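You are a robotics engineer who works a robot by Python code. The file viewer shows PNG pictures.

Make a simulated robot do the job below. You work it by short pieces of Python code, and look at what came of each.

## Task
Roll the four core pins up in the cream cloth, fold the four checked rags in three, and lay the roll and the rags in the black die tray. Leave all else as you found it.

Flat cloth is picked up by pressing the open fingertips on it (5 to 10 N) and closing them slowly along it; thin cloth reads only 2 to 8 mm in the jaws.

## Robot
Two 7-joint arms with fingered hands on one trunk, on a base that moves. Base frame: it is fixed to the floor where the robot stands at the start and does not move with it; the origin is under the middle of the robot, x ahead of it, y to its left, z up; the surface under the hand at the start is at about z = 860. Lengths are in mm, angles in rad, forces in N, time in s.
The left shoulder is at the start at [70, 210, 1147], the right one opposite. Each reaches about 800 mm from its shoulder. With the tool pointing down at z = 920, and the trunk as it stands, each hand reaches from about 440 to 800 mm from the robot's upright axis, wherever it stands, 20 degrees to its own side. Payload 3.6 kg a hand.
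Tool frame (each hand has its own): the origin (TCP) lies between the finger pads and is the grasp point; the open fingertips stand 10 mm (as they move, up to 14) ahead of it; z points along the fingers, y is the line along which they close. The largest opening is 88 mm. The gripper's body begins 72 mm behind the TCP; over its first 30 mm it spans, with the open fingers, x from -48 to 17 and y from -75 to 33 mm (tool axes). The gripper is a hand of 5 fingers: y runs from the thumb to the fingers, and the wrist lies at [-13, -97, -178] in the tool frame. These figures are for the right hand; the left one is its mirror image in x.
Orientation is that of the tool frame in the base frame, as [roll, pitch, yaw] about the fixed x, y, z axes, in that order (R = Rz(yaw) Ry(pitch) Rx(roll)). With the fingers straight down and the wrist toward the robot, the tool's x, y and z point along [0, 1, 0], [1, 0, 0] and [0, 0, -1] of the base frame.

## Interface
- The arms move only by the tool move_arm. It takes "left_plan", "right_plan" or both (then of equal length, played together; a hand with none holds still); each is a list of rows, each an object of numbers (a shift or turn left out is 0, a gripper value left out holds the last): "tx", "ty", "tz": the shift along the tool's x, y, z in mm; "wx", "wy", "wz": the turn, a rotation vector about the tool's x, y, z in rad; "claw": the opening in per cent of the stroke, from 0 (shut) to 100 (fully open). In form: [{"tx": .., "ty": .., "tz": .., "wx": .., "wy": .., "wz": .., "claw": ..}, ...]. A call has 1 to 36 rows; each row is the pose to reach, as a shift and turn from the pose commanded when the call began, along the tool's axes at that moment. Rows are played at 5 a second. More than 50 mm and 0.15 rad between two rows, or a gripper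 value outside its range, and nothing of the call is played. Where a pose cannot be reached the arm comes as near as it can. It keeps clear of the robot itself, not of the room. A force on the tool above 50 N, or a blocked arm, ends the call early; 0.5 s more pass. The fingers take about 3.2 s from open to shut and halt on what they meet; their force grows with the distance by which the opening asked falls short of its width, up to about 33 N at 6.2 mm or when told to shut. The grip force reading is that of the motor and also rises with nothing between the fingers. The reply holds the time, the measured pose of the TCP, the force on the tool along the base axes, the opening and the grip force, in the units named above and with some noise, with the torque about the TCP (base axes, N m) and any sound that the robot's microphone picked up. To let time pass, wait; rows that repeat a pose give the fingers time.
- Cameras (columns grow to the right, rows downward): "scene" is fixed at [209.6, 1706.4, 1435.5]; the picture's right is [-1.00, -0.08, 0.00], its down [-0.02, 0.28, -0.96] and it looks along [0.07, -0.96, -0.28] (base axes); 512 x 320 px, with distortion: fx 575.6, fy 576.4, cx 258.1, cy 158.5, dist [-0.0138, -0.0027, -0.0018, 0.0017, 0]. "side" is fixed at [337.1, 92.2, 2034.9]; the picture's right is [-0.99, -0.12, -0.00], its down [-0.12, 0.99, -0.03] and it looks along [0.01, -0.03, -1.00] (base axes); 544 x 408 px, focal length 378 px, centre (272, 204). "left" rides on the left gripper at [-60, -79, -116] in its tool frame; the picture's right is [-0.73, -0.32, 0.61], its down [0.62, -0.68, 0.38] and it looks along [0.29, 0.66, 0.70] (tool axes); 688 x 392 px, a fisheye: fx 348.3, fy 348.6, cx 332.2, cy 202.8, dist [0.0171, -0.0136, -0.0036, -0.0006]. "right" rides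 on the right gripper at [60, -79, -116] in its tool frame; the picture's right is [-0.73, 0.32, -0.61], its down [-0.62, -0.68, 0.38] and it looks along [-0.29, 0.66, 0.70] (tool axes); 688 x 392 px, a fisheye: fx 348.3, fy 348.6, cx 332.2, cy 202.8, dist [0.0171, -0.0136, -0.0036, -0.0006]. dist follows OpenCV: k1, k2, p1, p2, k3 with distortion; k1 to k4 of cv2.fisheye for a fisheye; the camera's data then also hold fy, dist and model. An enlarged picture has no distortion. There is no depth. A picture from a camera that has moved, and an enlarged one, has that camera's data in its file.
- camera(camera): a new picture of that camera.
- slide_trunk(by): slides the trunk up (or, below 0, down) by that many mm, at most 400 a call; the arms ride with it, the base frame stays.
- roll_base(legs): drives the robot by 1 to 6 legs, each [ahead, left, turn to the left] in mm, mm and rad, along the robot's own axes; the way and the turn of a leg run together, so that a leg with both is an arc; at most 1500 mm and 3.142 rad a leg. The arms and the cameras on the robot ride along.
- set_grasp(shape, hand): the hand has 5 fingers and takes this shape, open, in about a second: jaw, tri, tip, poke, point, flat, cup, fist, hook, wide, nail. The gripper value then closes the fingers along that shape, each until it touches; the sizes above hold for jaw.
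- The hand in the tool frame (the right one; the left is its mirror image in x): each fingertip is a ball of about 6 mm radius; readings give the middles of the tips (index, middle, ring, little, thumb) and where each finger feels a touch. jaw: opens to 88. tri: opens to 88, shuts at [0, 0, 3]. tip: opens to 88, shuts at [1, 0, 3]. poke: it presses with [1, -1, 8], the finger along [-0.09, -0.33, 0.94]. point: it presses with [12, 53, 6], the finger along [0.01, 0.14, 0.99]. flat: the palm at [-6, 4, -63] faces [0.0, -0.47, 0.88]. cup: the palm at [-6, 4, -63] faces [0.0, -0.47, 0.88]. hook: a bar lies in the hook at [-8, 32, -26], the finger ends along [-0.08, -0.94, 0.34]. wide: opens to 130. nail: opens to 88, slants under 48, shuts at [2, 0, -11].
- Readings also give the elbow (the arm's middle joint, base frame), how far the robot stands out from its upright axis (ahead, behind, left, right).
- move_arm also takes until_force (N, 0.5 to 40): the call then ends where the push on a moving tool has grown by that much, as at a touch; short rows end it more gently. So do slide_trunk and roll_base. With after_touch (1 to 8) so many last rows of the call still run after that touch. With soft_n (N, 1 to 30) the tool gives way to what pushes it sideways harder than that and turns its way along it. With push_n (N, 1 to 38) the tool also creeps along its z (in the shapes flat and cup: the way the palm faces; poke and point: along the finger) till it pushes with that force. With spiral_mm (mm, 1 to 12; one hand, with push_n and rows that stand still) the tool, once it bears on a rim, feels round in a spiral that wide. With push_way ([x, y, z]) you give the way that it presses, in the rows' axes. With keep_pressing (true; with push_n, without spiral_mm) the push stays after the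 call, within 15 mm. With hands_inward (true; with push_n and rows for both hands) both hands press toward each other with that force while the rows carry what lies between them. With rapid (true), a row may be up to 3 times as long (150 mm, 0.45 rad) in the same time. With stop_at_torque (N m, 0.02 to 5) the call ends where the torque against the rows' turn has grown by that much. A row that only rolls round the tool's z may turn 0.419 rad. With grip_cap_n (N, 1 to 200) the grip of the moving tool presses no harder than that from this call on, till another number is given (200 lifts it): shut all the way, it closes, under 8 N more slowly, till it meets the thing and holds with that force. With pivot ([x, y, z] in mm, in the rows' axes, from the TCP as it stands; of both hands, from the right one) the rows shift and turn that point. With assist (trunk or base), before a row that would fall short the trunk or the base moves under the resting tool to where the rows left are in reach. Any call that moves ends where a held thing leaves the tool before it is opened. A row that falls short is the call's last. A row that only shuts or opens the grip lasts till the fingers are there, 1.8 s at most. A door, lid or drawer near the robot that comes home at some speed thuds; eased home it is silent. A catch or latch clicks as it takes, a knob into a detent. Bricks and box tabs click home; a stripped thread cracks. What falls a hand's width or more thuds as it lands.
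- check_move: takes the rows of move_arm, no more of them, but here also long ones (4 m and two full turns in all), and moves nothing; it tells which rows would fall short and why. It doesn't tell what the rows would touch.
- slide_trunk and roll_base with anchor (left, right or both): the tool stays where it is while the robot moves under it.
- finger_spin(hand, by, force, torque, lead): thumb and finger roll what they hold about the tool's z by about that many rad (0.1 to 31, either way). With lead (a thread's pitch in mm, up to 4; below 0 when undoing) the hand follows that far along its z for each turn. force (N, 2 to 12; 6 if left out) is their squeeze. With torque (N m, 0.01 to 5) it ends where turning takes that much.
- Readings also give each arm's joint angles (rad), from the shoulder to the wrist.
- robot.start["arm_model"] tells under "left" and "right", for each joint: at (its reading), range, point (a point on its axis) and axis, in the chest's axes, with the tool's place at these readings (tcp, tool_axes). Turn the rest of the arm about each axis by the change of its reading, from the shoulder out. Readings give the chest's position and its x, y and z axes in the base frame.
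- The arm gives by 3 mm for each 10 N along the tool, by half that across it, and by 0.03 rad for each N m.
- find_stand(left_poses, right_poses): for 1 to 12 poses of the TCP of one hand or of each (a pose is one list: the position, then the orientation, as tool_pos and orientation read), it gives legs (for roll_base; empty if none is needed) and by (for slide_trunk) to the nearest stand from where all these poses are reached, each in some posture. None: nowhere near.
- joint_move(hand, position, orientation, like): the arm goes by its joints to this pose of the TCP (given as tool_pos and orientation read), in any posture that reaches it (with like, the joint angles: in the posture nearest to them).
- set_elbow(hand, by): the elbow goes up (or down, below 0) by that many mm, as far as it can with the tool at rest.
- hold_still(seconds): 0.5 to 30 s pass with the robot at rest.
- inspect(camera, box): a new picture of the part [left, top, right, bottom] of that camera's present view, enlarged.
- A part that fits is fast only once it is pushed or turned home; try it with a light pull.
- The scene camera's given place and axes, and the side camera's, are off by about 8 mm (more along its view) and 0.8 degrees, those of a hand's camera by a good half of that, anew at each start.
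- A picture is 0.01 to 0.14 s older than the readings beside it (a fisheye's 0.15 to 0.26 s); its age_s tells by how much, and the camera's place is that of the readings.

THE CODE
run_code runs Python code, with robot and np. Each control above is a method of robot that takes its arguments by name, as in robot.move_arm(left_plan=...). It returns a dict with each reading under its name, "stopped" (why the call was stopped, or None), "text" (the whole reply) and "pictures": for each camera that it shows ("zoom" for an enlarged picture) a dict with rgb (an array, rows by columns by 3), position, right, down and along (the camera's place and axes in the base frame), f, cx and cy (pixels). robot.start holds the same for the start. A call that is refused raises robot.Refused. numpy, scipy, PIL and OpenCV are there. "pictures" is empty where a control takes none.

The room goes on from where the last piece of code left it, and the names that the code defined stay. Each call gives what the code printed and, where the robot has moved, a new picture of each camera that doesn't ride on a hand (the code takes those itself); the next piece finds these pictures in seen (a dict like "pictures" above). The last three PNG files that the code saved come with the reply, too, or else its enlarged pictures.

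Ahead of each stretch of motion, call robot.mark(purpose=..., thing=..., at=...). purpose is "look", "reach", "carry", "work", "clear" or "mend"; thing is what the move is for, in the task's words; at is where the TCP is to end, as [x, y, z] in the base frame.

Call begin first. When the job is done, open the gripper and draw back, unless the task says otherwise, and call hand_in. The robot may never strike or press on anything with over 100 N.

Request:
begin()

```text
The code runs in /workdir/runs/start0.
time_s: 0.0
left_tool_pos: [452.6, 322.2, 1103.7]
left_orientation: [-3.14, 0.0, 1.573]
left_wrist_force: [0.0, 0.0, 0.0]
left_ft_torque: [0.0, 0.0, 0.0]
left_grip_width: 87.8
left_finger_force: 0.2
left_shape: jaw
left_fingertips: [[-4.8, 49.6, 1.8], [9.6, 50.0, 2.6], [23.5, 50.2, -1.4], [35.9, 47.9, -16.1], [0.6, -49.7, 1.4]]
left_joint angles: [-0.079, 1.95, 0.356, 2.143, 1.599, -1.084, 0.768]
left_elbow: [107.0, 492.0, 1267.0]
right_tool_pos: [532.5, -198.1, 1028.0]
right_orientation: [-3.14, 0.002, 1.571]
right_wrist_force: [0.0, 0.0, 0.0]
right_ft_torque: [0.0, 0.0, 0.0]
right_grip_width: 87.8
right_finger_force: 0.0
right_shape: jaw
right_fingertips: [[5.8, 49.8, 2.1], [-8.1, 49.7, 3.3], [-23.0, 48.8, 0.0], [-35.5, 47.6, -15.7], [-0.4, -48.8, 0.5]]
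right_joint angles: [2.014, 0.948, -1.909, 2.018, 1.223, -1.178, 1.161]
right_elbow: [256.0, -443.0, 1225.0]
trunk travel left (down, up): [-683.0, 257.0]
robot x, y, heading: [4.4, -1.8, -0.001]
stands out: [600.0, 270.0, 570.0, 510.0]
chest position: [2.5, 0.4, 1146.9]
chest axes: [[1.0, 0.0, -0.0022], [0.0, 1.0, -0.0004], [0.0022, 0.0004, 1.0]]
at 0 s; pictures: scene, side
```

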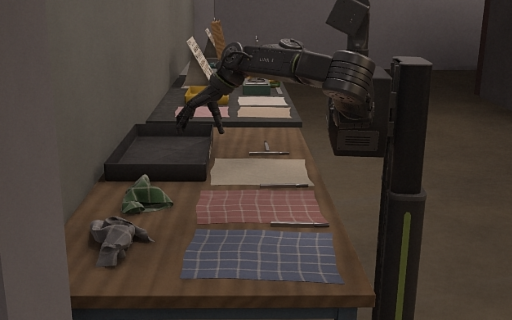

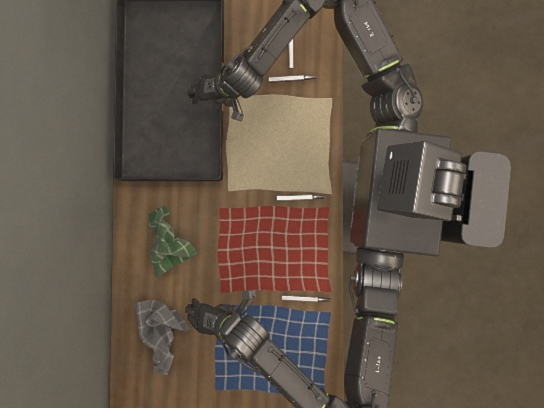

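```python
import json
print(robot.start.keys())
for k,v in robot.start.items():
    if k not in('pictures','text'): print(k, v)
print({k:{kk:vv for kk,vv in v.items() if kk!='rgb'} for k,v in robot.start['pictures'].items()})
from PIL import Image
def save(p,name,scale=1):
    im=Image.fromarray(np.asarray(p['rgb'] if isinstance(p,dict) else p).astype(np.uint8))
    if scale!=1: im=im.resize((int(im.width*scale),int(im.height*scale)),Image.LANCZOS)
    im.save(name)
r=robot.inspect(camera='side',box=[100,0,372,204]); save(r['pictures']['zoom'],'a.png'); print(r['text'])
r=robot.inspect(camera='side',box=[100,190,372,408]); save(r['pictures']['zoom'],'b.png')
r=robot.inspect(camera='scene',box=[60,100,380,300]); save(r['pictures']['zoom'],'c.png')
print(r['pictures']['zoom']['rgb'].shape)
```

```text
dict_keys(['stopped', 'text', 'time_s', 'left_tool_pos', 'left_orientation', 'left_wrist_force', 'left_ft_torque', 'left_grip_width', 'left_finger_force', 'left_shape', 'left_fingertips', 'left_joint angles', 'left_elbow', 'right_tool_pos', 'right_orientation', 'right_wrist_force', 'right_ft_torque', 'right_grip_width', 'right_finger_force', 'right_shape', 'right_fingertips', 'right_joint angles', 'right_elbow', 'trunk travel left (down, up)', 'robot x, y, heading', 'stands out', 'chest position', 'chest axes', 'pictures', 'arm_model'])
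stopped None
time_s 0.0
left_tool_pos [452.6, 322.2, 1103.7]
left_orientation [-3.14, 0.0, 1.573]
left_wrist_force [0.0, 0.0, 0.0]
left_ft_torque [0.0, 0.0, 0.0]
left_grip_width 87.8
left_finger_force 0.2
left_shape jaw
left_fingertips [[-4.8, 49.6, 1.8], [9.6, 50.0, 2.6], [23.5, 50.2, -1.4], [35.9, 47.9, -16.1], [0.6, -49.7, 1.4]]
left_joint angles [-0.079, 1.95, 0.356, 2.143, 1.599, -1.084, 0.768]
left_elbow [107.0, 492.0, 1267.0]
right_tool_pos [532.5, -198.1, 1028.0]
right_orientation [-3.14, 0.002, 1.571]
right_wrist_force [0.0, 0.0, 0.0]
right_ft_torque [0.0, 0.0, 0.0]
right_grip_width 87.8
right_finger_force 0.0
right_shape jaw
right_fingertips [[5.8, 49.8, 2.1], [-8.1, 49.7, 3.3], [-23.0, 48.8, 0.0], [-35.5, 47.6, -15.7], [-0.4, -48.8, 0.5]]
right_joint angles [2.014, 0.948, -1.909, 2.018, 1.223, -1.178, 1.161]
right_elbow [256.0, -443.0, 1225.0]
trunk travel left (down, up) [-683.0, 257.0]
robot x, y, heading [4.4, -1.8, -0.001]
stands out [600.0, 270.0, 570.0, 510.0]
chest position [2.5, 0.4, 1146.9]
chest axes [[1.0, 0.0, -0.0022], [0.0, 1.0, -0.0004], [0.0022, 0.0004, 1.0]]
arm_model {'left': {'at': [-0.07924, 1.94971, 0.35535, 2.14361, 1.59942, -1.08333, 0.76742], 'range': [[-1.15192, 2.96706], [-0.40143, 2.56563], [-2.56563, 2.56563], [0.03491, 2.51327], [-2.86234, 2.86234], [-1.41372, 1.41372], [-3.00197, 3.00197]], 'point': [[67.5, 141.9, 0.3], [67.5, 209.9, 0.4], [70.1, 295.4, 34.3], [104.1, 491.1, 120.9], [193.7, 454.8, 134.8], [350.3, 333.6, 136.8], [383.5, 333.7, 93.0]], 'axis': [[0.0, -1.0, -0.0004], [0.997, 0.0, -0.077], [-0.0285, -0.9289, -0.3692], [0.2798, 0.3471, -0.8951], [-0.791, 0.6117, -0.01], [-0.5519, -0.7205, -0.42], [-0.6038, -0.0021, 0.7971]], 'slides': [False, False, False, False, False, False, False], 'tcp': [447.7, 321.4, -40.8], 'tool_axes':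 [[-0.0022, 1.0, 0.001], [1.0, 0.0022, 0.0026], [0.0025, 0.001, -1.0]]}, 'right': {'at': [2.01341, 0.94719, -1.91009, 2.0176, 1.22365, -1.17862, 1.16047], 'range': [[-1.15192, 2.96706], [-0.40143, 2.56563], [-2.56563, 2.56563], [0.03491, 2.51327], [-2.86234, 2.86234], [-1.41372, 1.41372], [-3.00197, 3.00197]], 'point': [[67.5, -142.8, 0.2], [67.5, -210.7, 0.2], [116.0, -285.4, 23.3], [253.5, -443.7, 78.0], [326.7, -379.2, 77.3], [430.6, -211.4, 61.1], [463.8, -211.4, 17.2]], 'axis': [[0.0, -1.0, -0.0004], [0.4303, 0.0003, -0.9027], [0.5272, -0.8119, 0.251], [-0.1618, 0.194, 0.9676], [0.5246, 0.8474, -0.0822], [0.7309, -0.3988, 0.5539], [0.6039, -0.0001, -0.797]], 'slides': [False, False, False, False, False, False, False], 'tcp': [527.9, -198.8, -116.5], 'tool_axes': [[-0.0001, 1.0, -0.0002], [1.0, 0.0001, 0.0027], [0.0027, -0.0002, -1.0]]}}
{'scene': {'position': array([ 209.6, 1706.4, 1435.5]), 'right': array([-0.9971, -0.0757,  0.    ]), 'down': array([-0.0214,  0.2817, -0.9593]), 'along': array([ 0.0726, -0.9565, -0.2825]), 'f': 575.6, 'cx': 258.1, 'cy': 158.5, 'fy': 576.4, 'dist': array([-0.0138, -0.0027, -0.0018,  0.0017,  0.    ]), 'model': 'radial', 'age_s': 0.046}, 'right': {'position': array([ 454.2, -138.4, 1144.2]), 'right': array([ 0.3242, -0.7256,  0.6069]), 'down': array([-0.6818, -0.6239, -0.3818]), 'along': array([ 0.6557, -0.2901, -0.6971]), 'f': 348.3, 'cx': 332.2, 'cy': 202.8, 'fy': 348.6, 'dist': array([ 0.0171, -0.0136, -0.0036, -0.0006]), 'model': 'fisheye', 'age_s': 0.179}, 'left': {'position': array([ 373.8,  262.2, 1220.8]), 'right': array([-0.3226, -0.7262, -0.6071]), 'down': array([-0.6835,  0.6224, -0.3814]), 'along': array([ 0.6549,  0.292 , -0.6971]), 'f': 348.3, 'cx': 332.2, 'cy': 202.8, 'fy': 348.6, 'dist': array([ 0.0171, -0.0136, -0.0036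, -0.0006]), 'model': 'fisheye', 'age_s': 0.183}, 'side': {'position': array([ 337.1,   92.2, 2034.9]), 'right': array([-0.9932, -0.1164, -0.0026]), 'down': array([-0.1162,  0.9927, -0.0323]), 'along': array([ 0.0063, -0.0318, -0.9995]), 'f': 378.4, 'cx': 272.0, 'cy': 204.0, 'age_s': 0.044}}
2.00 times; it has an f, cx and cy of its own
(320, 512, 3)
at 0 s; pictures: a.png, b.png, c.png
```

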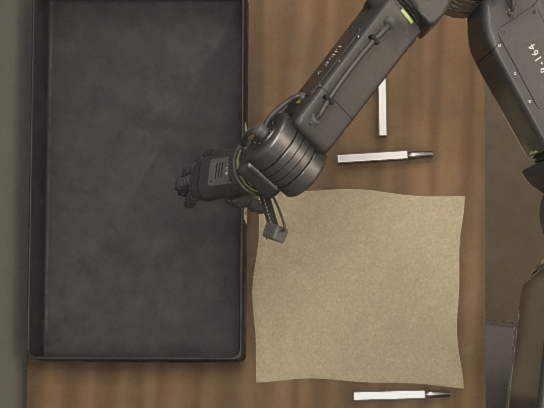

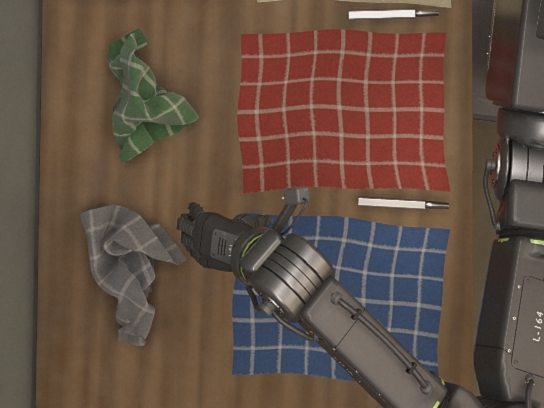

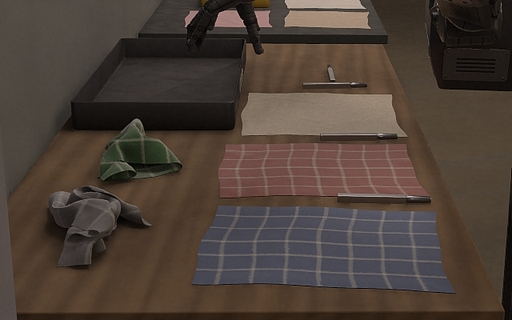

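```python
import cv2
from scipy.spatial.transform import Rotation as Rot
def ray(p,u,v):
    u=np.atleast_1d(np.array(u,float)); v=np.atleast_1d(np.array(v,float))
    fx=p['f']; fy=p.get('fy',fx)
    K=np.array([[fx,0,p['cx']],[0,fy,p['cy']],[0,0,1.]])
    pts=np.stack([u,v],-1).reshape(-1,1,2)
    m=p.get('model')
    if m=='fisheye': n=cv2.fisheye.undistortPoints(pts,K,np.array(p['dist'],float)).reshape(-1,2)
    elif m=='radial': n=cv2.undistortPoints(pts,K,np.array(p['dist'],float)).reshape(-1,2)
    else: n=np.stack([(u-p['cx'])/fx,(v-p['cy'])/fy],-1)
    d=n[:,:1]*np.array(p['right'])+n[:,1:]*np.array(p['down'])+np.array(p['along'])
    return d/np.linalg.norm(d,axis=1,keepdims=True)
def onz(p,u,v,z=860):
    d=ray(p,u,v); o=np.array(p['position'])
    t=(z-o[2])/d[:,2]
    r=o+d*t[:,None]
    return r[0] if len(r)==1 else r
def proj(p,P):
    P=np.atleast_2d(np.array(P,float)); q=P-np.array(p['position'])
    c=np.stack([q@np.array(p['right']),q@np.array(p['down']),q@np.array(p['along'])],-1)
    fx=p['f']; fy=p.get('fy',fx); m=p.get('model')
    if m=='fisheye':
        r=np.hypot(c[:,0],c[:,1])+1e-9; th=np.arctan2(r,c[:,2]); k=p['dist']
        td=th*(1+k[0]*th**2+k[1]*th**4+k[2]*th**6+k[3]*th**8)
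        return np.stack([fx*td*c[:,0]/r+p['cx'],fy*td*c[:,1]/r+p['cy']],-1)
    x=c[:,0]/c[:,2]; y=c[:,1]/c[:,2]
    if m=='radial':
        k1,k2,p1,p2,k3=p['dist']; r2=x*x+y*y; s=1+k1*r2+k2*r2*r2+k3*r2**3
        x,y=x*s+2*p1*x*y+p2*(r2+2*x*x), y*s+p1*(r2+2*y*y)+2*p2*x*y
    return np.stack([fx*x+p['cx'],fy*y+p['cy']],-1)
def ortho(p,x0,x1,y0,y1,z=860,s=2.0,grid=50):
    # top view: up = +x, left = +y
    xs=np.arange(x1,x0,-1/s); ys=np.arange(y1,y0,-1/s)
    X,Y=np.meshgrid(xs,ys,indexing='ij')
    P=np.stack([X.ravel(),Y.ravel(),np.full(X.size,z)],-1)
    uv=proj(p,P).astype(np.float32).reshape(X.shape+(2,))
    im=cv2.remap(np.ascontiguousarray(p['rgb']).astype(np.uint8),uv[...,0],uv[...,1],cv2.INTER_CUBIC)
    im=np.ascontiguousarray(im)
    if grid:
        ov=im.copy()
        for x in range(int(np.ceil(x0/grid)*grid),int(x1)+1,grid):
            r=int(round((x1-x)*s)); cv2.line(ov,(0,r),(im.shape[1],r),(0,255,255),1)
        for y in range(int(np.ceil(y0/grid)*grid),int(y1)+1,grid):
            c=int(round((y1-y)*s)); cv2.line(ov,(c,0),(c,im.shape[0]),(0,255,255),1)
        im=cv2.addWeighted(ov,0.3,im,0.7,0)
        for x in range(int(np.ceil(x0/grid)*grid),int(x1)+1,grid):
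            r=int(round((x1-x)*s)); cv2.putText(im,str(x),(2,r-2),0,0.4,(255,255,0),1)
        for y in range(int(np.ceil(y0/grid)*grid),int(y1)+1,grid):
            c=int(round((y1-y)*s)); cv2.putText(im,str(y),(c+2,12),0,0.4,(255,255,0),1)
    return im
def cam(c): return robot.camera(camera=c)['pictures'][c]
def zoom(c,box): return robot.inspect(camera=c,box=[int(b) for b in box])['pictures']['zoom']
ps=cam('side')
save(ortho(ps,100,900,-600,800,s=1.0,grid=100),'a.png')
save(cam('left'),'b.png',1.5); save(cam('right'),'c.png',1.5)
```

```text
at 0 s; pictures: a.png, b.png, c.png
```

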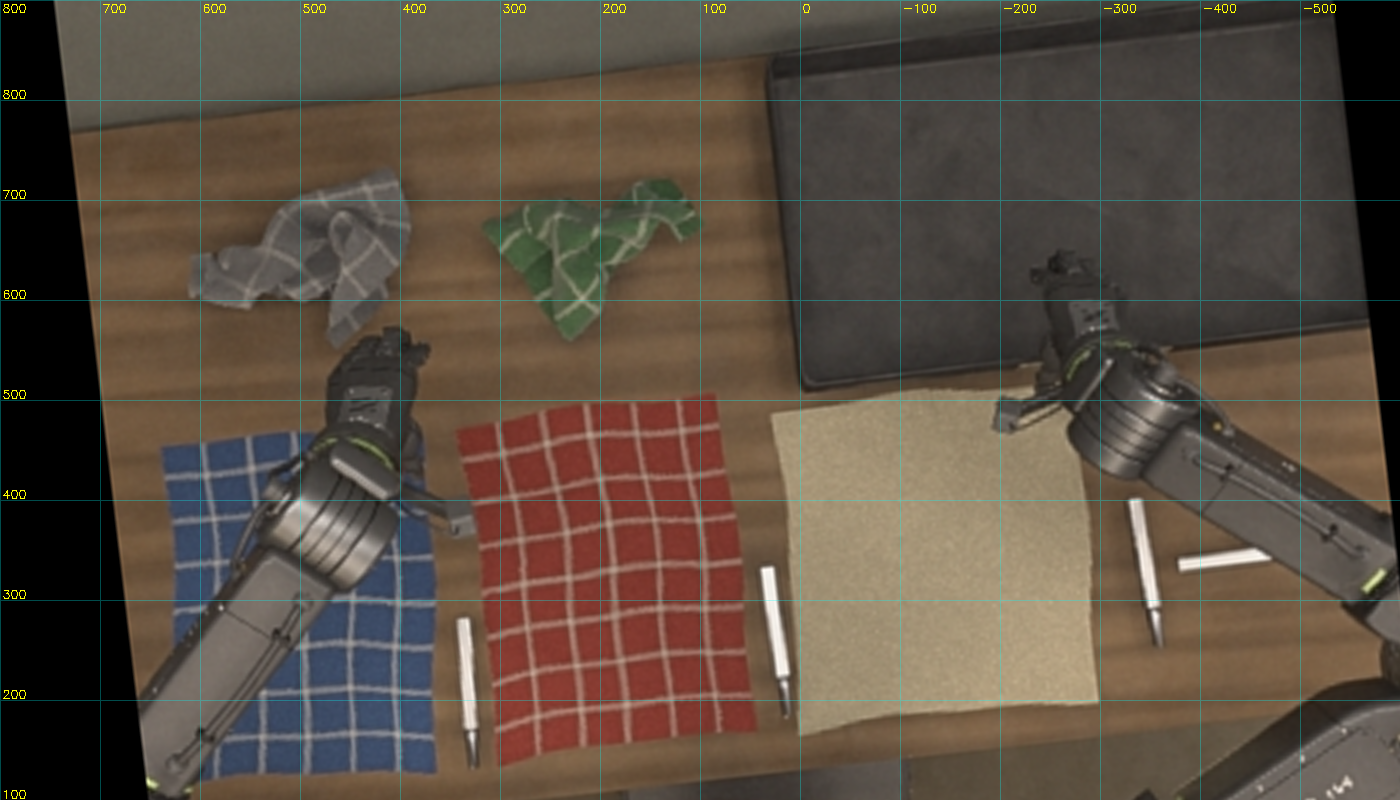

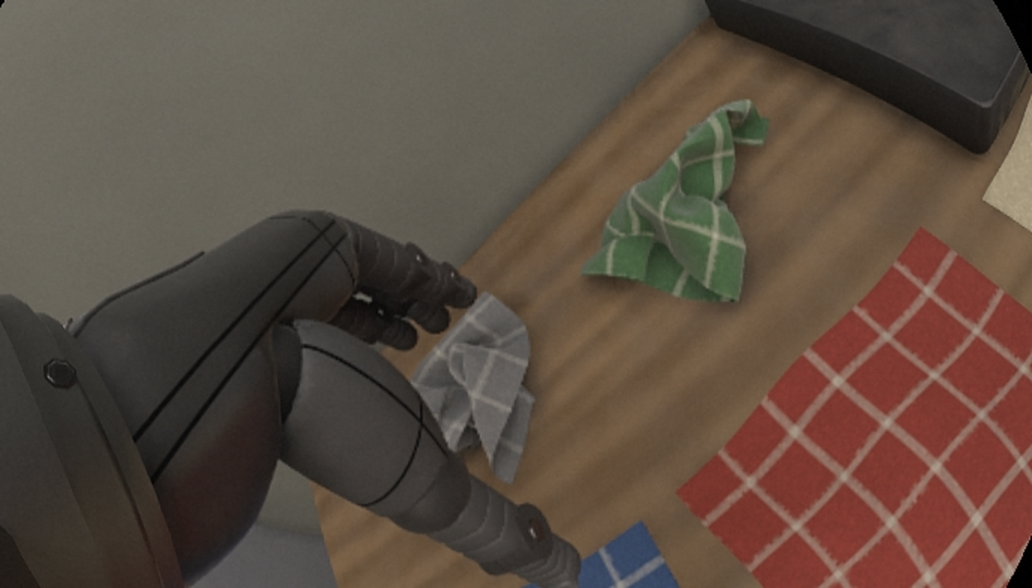

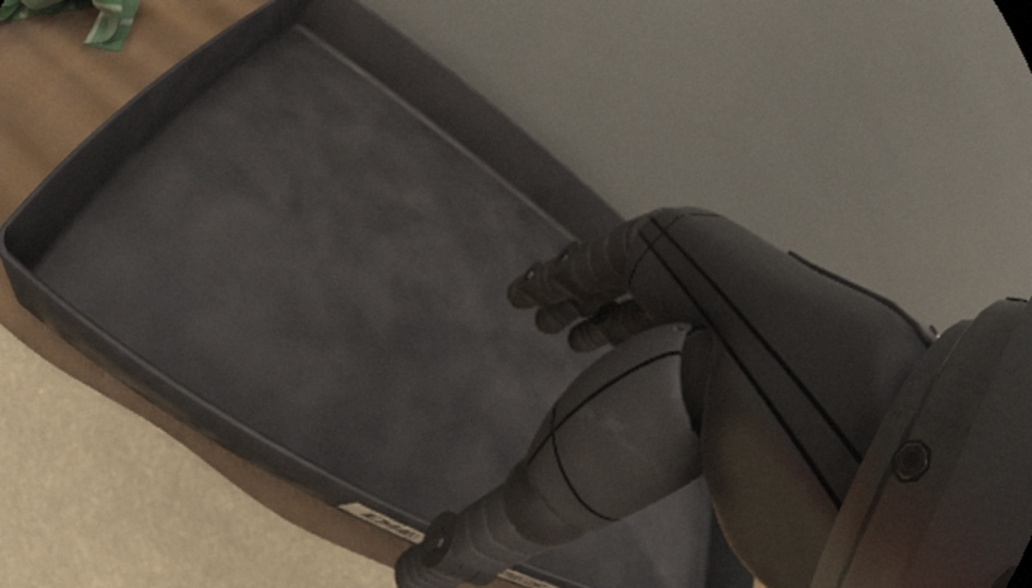

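```python
z1=zoom('side',[125,195,225,285]); z2=zoom('side',[115,290,225,380])
print(z1['rgb'].shape,z2['rgb'].shape)
save(np.hstack([z1['rgb'],z2['rgb']]),'a.png',1.3)
z3=zoom('scene',[105,165,195,222]); z4=zoom('scene',[72,210,168,270])
save(np.hstack([z3['rgb'],z4['rgb']]),'b.png',1.4)
z5=zoom('left',[370,50,540,220]); z6=zoom('left',[250,180,400,330])
print(z5['rgb'].shape,z6['rgb'].shape)
save(np.hstack([z5['rgb'],z6['rgb']]),'c.png',1.3)
```

```text
(408, 544, 3) (408, 544, 3)
(688, 688, 3) (688, 688, 3)
at 0 s; pictures: a.png, b.png, c.png
```

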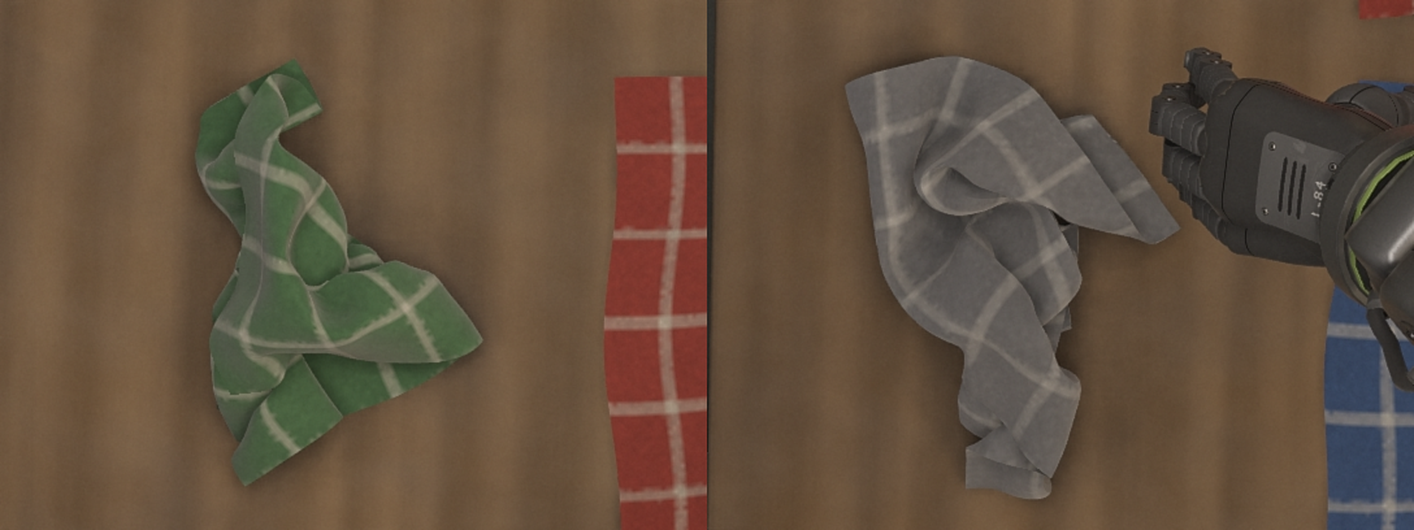

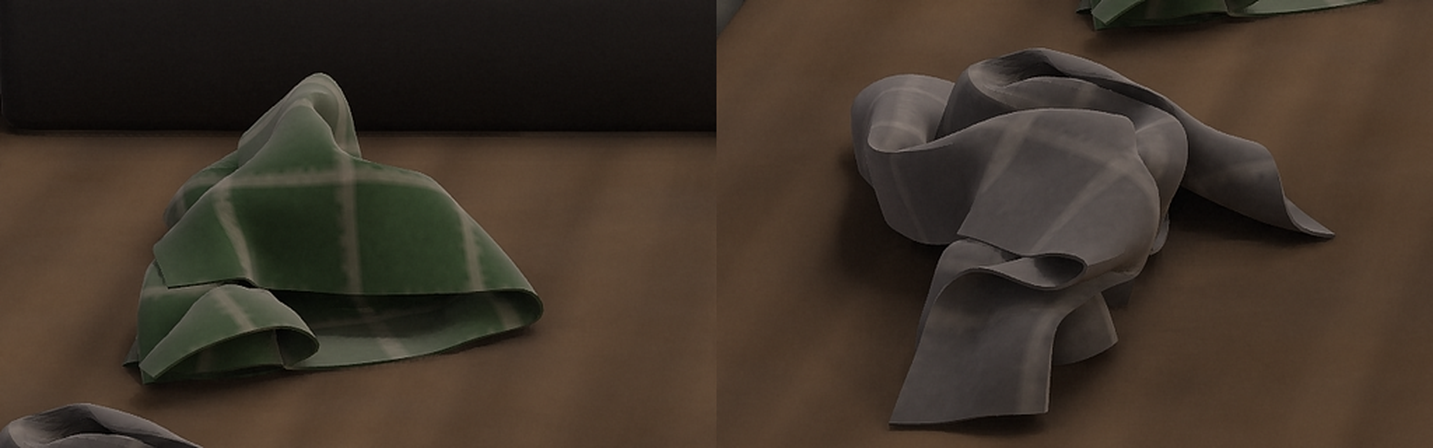

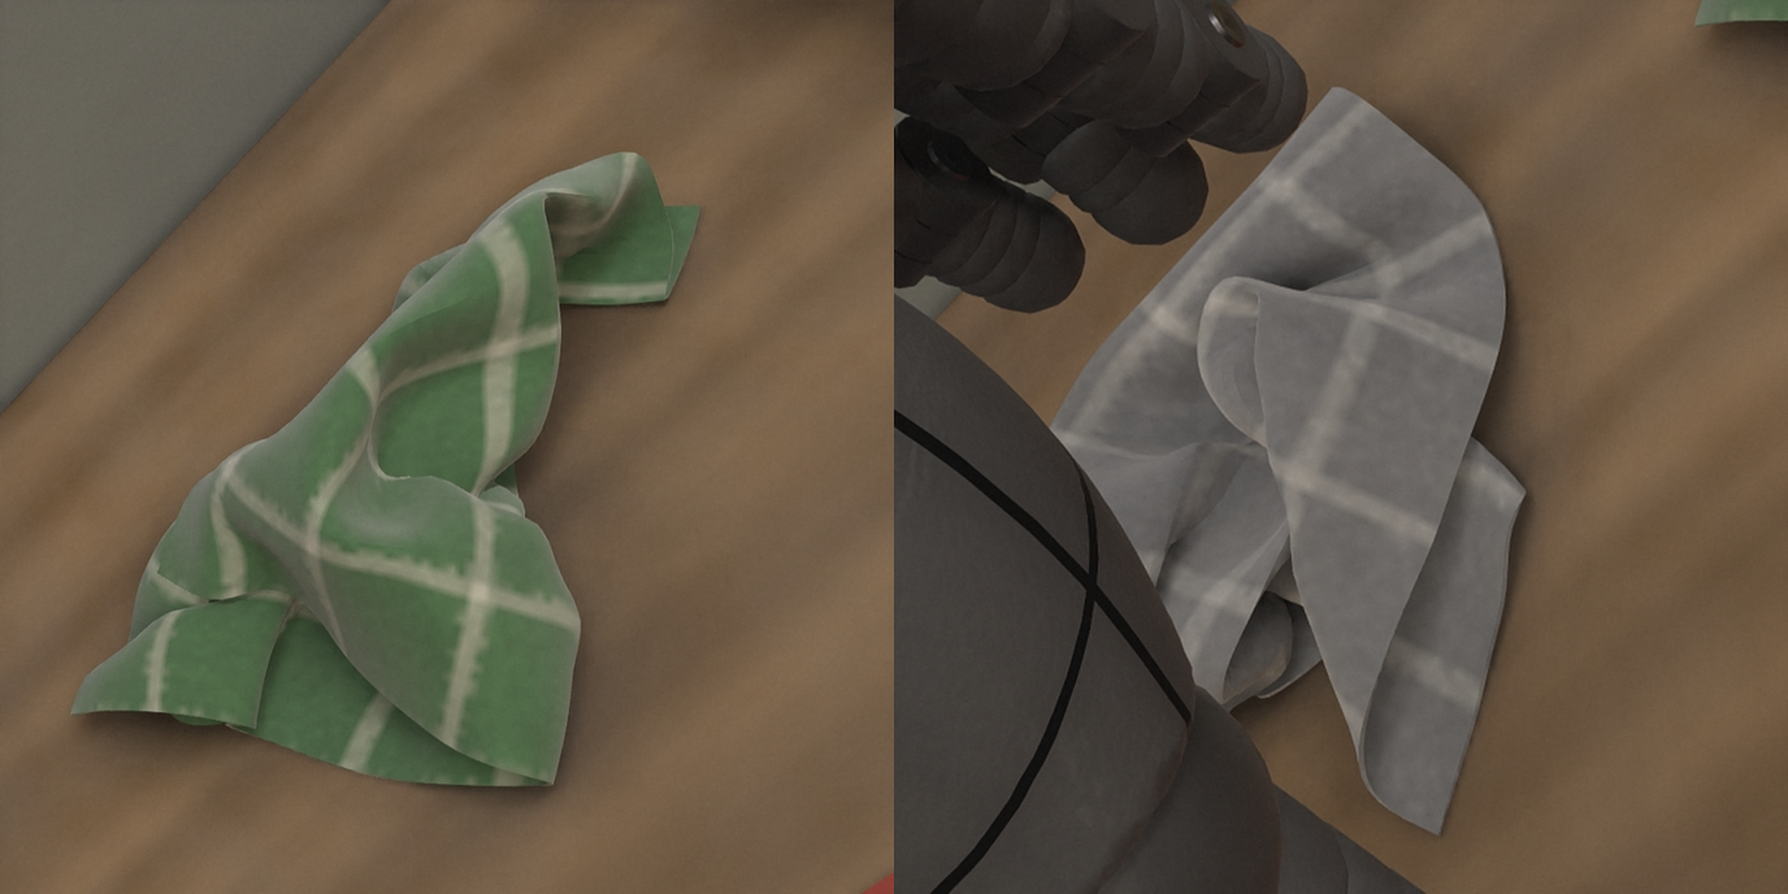

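```python
z1=zoom('side',[255,25,345,93]); z2=zoom('side',[255,165,345,233]); z3=zoom('side',[255,265,345,333])
save(np.hstack([z1['rgb'],z2['rgb'],z3['rgb']]),'a.png',1)
z4=zoom('scene',[230,128,316,182]); z5=zoom('scene',[250,178,336,232])
save(np.hstack([z4['rgb'],z5['rgb']]),'b.png',1.4)
z6=zoom('scene',[95,60,320,200])
save(z6,'c.png',2)
print({k:v for k,v in z1.items() if k!='rgb'})
```

```text
{'position': array([ 337.1,   92.2, 2034.9]), 'right': array([-0.9932, -0.1164, -0.0026]), 'down': array([-0.1162,  0.9927, -0.0323]), 'along': array([ 0.0063, -0.0318, -0.9995]), 'f': 2270.6, 'cx': 104.0, 'cy': 1074.0, 'age_s': 0.044}
at 0 s; pictures: a.png, b.png, c.png
```

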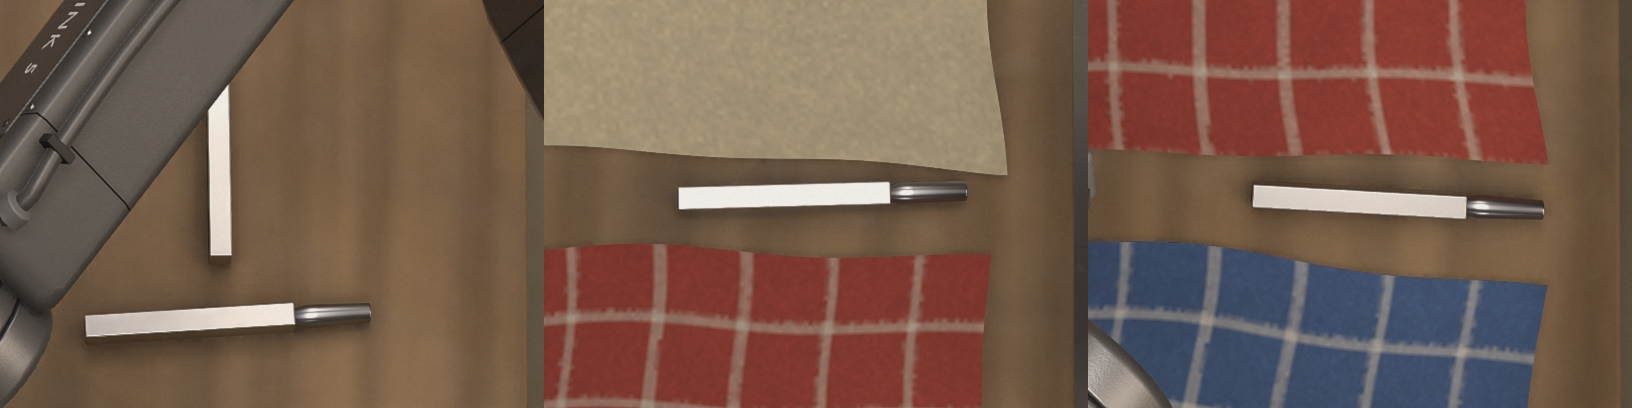

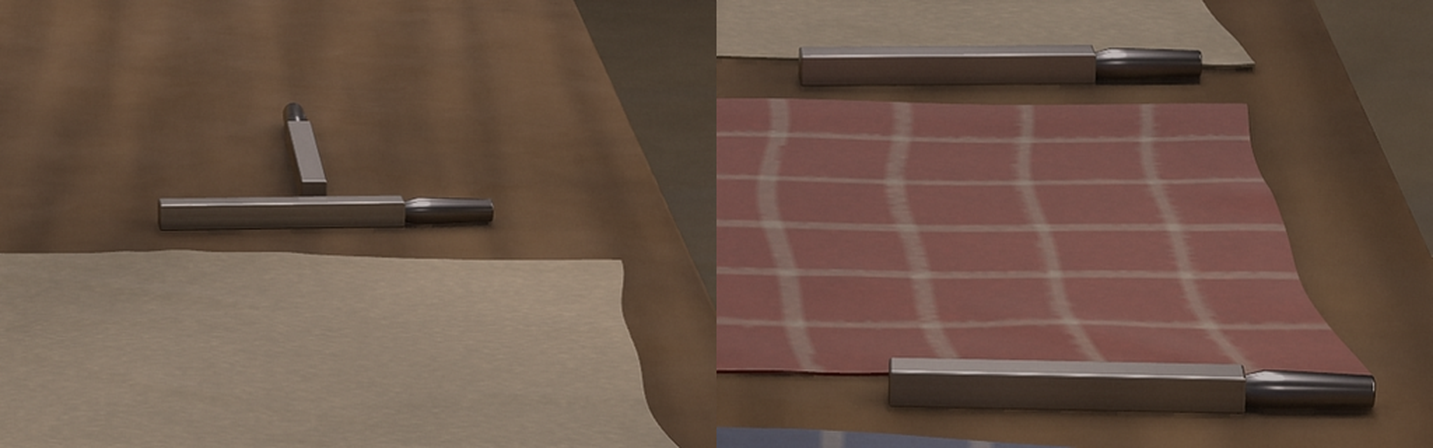

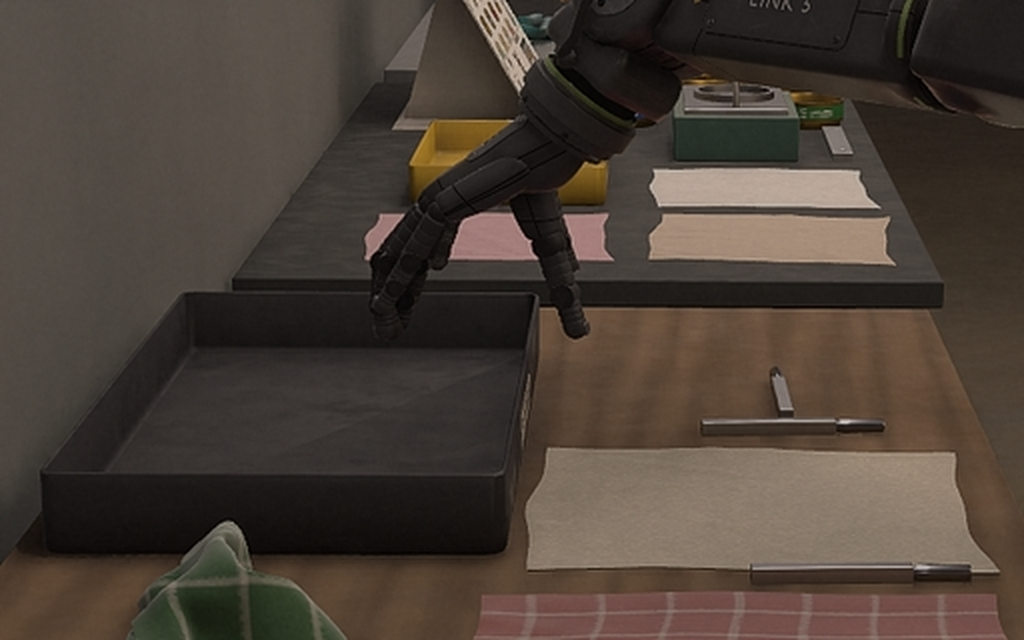

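```python
import time
def mosaic(c,box=None,k=3):
    # stitched enlarged picture (pinhole) of the fixed camera c
    W,H=(544,408) if c=='side' else (512,320)
    if box is None: box=[0,0,W,H]
    tw,th=W/k,H/k
    tiles=[]
    nx=int(np.ceil((box[2]-box[0])/(tw-6))); ny=int(np.ceil((box[3]-box[1])/(th-6)))
    for i in range(nx):
        for j in range(ny):
            l=min(box[0]+i*(tw-6),W-tw); t=min(box[1]+j*(th-6),H-th)
            l=int(l);t=int(t)
            tiles.append(zoom(c,[l,t,l+int(tw),t+int(th)]))
    f=tiles[0]['f']; p0=tiles[0]
    f0=378.4 if c=='side' else 575.6
    s=f/f0; cx0,cy0=(272,204) if c=='side' else (258.1,158.5)
    CX=(cx0-box[0])*s; CY=(cy0-box[1])*s
    out=np.zeros((int((box[3]-box[1])*s),int((box[2]-box[0])*s),3),np.uint8)
    U,V=np.meshgrid(np.arange(out.shape[1]),np.arange(out.shape[0]))
    for t in tiles:
        u=((U-CX)/f*t['f']+t['cx']).astype(np.float32); v=((V-CY)/f*t['f']+t['cy']).astype(np.float32)
        h,w=t['rgb'].shape[:2]
        m=(u>=1)&(v>=1)&(u<=w-2)&(v<=h-2)
        im=cv2.remap(np.ascontiguousarray(t['rgb']).astype(np.uint8),u,v,cv2.INTER_LINEAR)
        out[m]=im[m]
    return dict(rgb=out,position=p0['position'],right=p0['right'],down=p0['down'],along=p0['along'],f=f,cx=CX,cy=CY)
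t0=time.time()
M0=mosaic('side',[100,0,360,408],3); print(time.time()-t0,M0['rgb'].shape)
S0=mosaic('scene',[60,110,380,300],3); print(time.time()-t0,S0['rgb'].shape)
zz=zoom('scene',[230,128,316,182]); print({k:v for k,v in zz.items() if k!='rgb'})
zz=zoom('left',[370,50,540,220]); print({k:v for k,v in zz.items() if k!='rgb'})
save(M0,'a.png'); save(S0,'b.png')
```

```text
2.59390926361084 (1224, 780, 3)
3.757359266281128 (569, 959, 3)
{'position': array([ 209.6, 1706.4, 1435.5]), 'right': array([-0.9971, -0.0757,  0.    ]), 'down': array([-0.0214,  0.2817, -0.9593]), 'along': array([ 0.0726, -0.9565, -0.2825]), 'f': 3414.1, 'cx': 167.7, 'cy': 180.8, 'age_s': 0.046}
{'position': array([ 373.8,  262.2, 1220.8]), 'right': array([-0.3226, -0.7262, -0.6071]), 'down': array([-0.6835,  0.6224, -0.3814]), 'along': array([ 0.6549,  0.292 , -0.6971]), 'f': 1105.5, 'cx': -120.7, 'cy': 609.8, 'age_s': 0.183}
at 0 s; pictures: a.png, b.png
```

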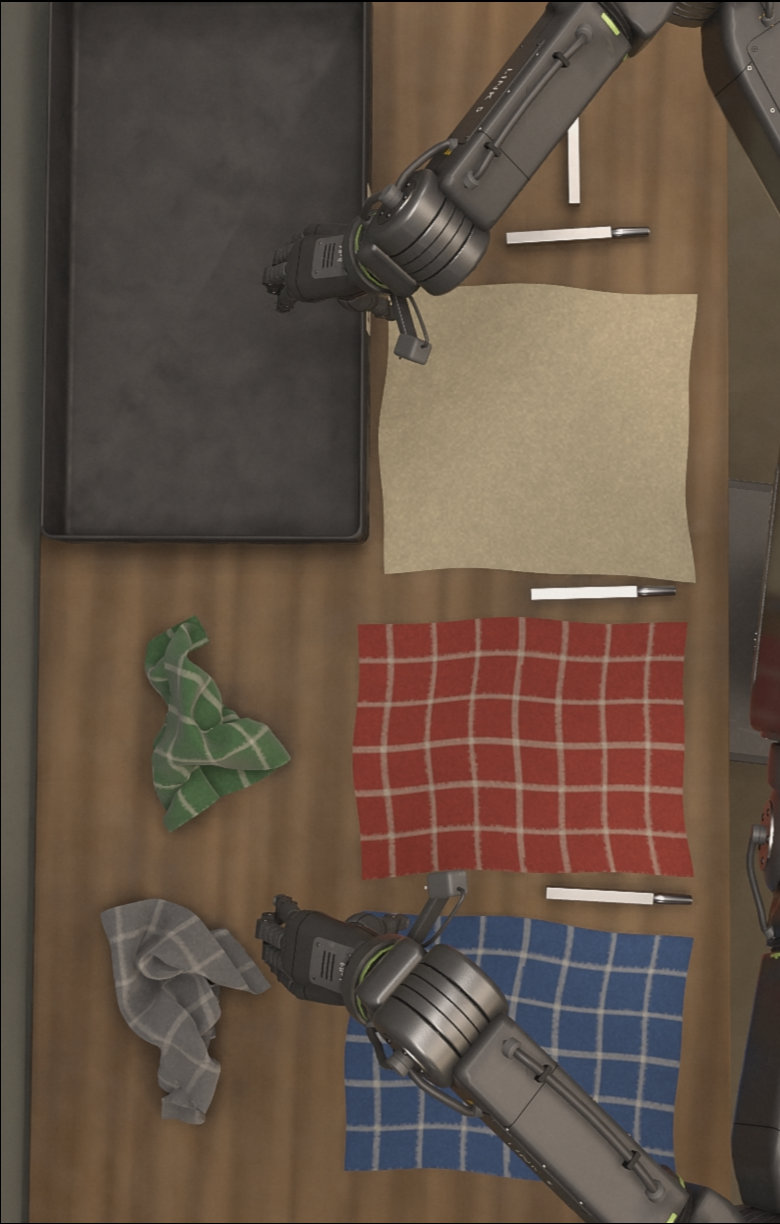

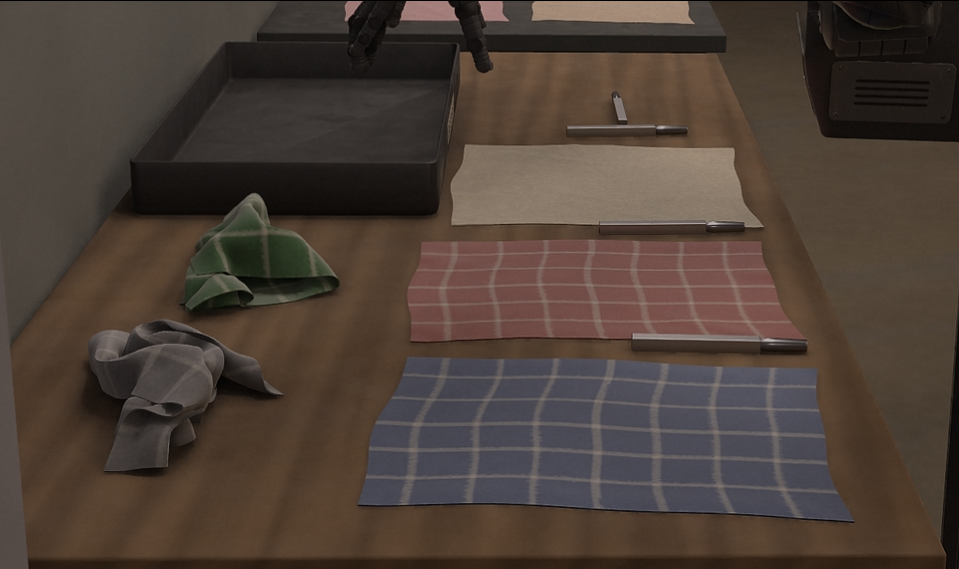

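```python
np.set_printoptions(precision=1,suppress=True,linewidth=160)
L0=cam('left'); R0=cam('right')
side_pts={'r_fr':(359,625),'r_nr':(687,622),'r_nl':(693,876),'r_fl':(362,878),'c_fl':(385,574),'c_nl':(695,582),'c_nr':(697,294),'b_nr':(693,938),'b_fl':(345,1170),'gy':(270,990)}
scene_pts={'r_fr':(422,242),'r_nr':(761,241),'r_nl':(805,337),'r_fl':(412,340),'c_fl':(452,225),'c_nl':(763,226),'c_nr':(735,148),'c_fr':(465,145),'b_nr':(816,368),'b_fl':(359,505),'b_nl':(853,521),'b_fr':(407,357),'gy':(284,394)}
left_pts={'r_fr':(922/1.5,227/1.5),'r_fl':(678/1.5,492/1.5),'b_fr':(643/1.5,522/1.5),'c_fl':(984/1.5,201/1.5),'gy':(513/1.5,482/1.5)}
for k in scene_pts:
    print(k, onz(M0,*side_pts[k],861) if k in side_pts else None, onz(S0,*scene_pts[k],861), onz(L0,*left_pts[k],861) if k in left_pts else None)
a=ortho(M0,250,750,-50,550,861,1.5); b=ortho(L0,250,750,-50,550,861,1.5)
save(np.hstack([a,b]),'a.png')
a=ortho(M0,400,900,-400,200,861,1.5); b=ortho(R0,400,900,-400,200,861,1.5)
save(np.hstack([a,b]),'b.png')
```

```text
r_fr [504.3  87.1 861. ] [501.4 111.7 861. ] [500.5  93.  861. ]
r_nr [167.8  44.5 861. ] [166.6  83.3 861. ] None
r_nl [132.6 302.9 861. ] [133.2 326.3 861. ] None
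r_fl [469.9 344.7 861. ] [467.4 358.2 861. ] [463.5 350.5 861. ]
c_fl [483.9  31.5 861. ] [479.7  58.4 861. ] [478.7  38.5 861. ]
c_nl [164.2   2.4 861. ] [163.8  37.5 861. ] None
c_nr [ 195.6 -296.9  861. ] [ 191.5 -240.6  861. ] None
c_fr None [ 509. -229.  861.] None
b_nr [125.5 365.6 861. ] [126.9 391.3 861. ] None
b_fl [451.4 640.  861. ] [452.4 649.4 861. ] None
b_nl None [114.  646.3 861. ] None
b_fr None [465.2 394.4 861. ] [458.5 383.6 861. ]
gy [549.7 468.8 861. ] [549.1 474.1 861. ] [544.9 470.  861. ]
at 0 s; pictures: a.png, b.png
```

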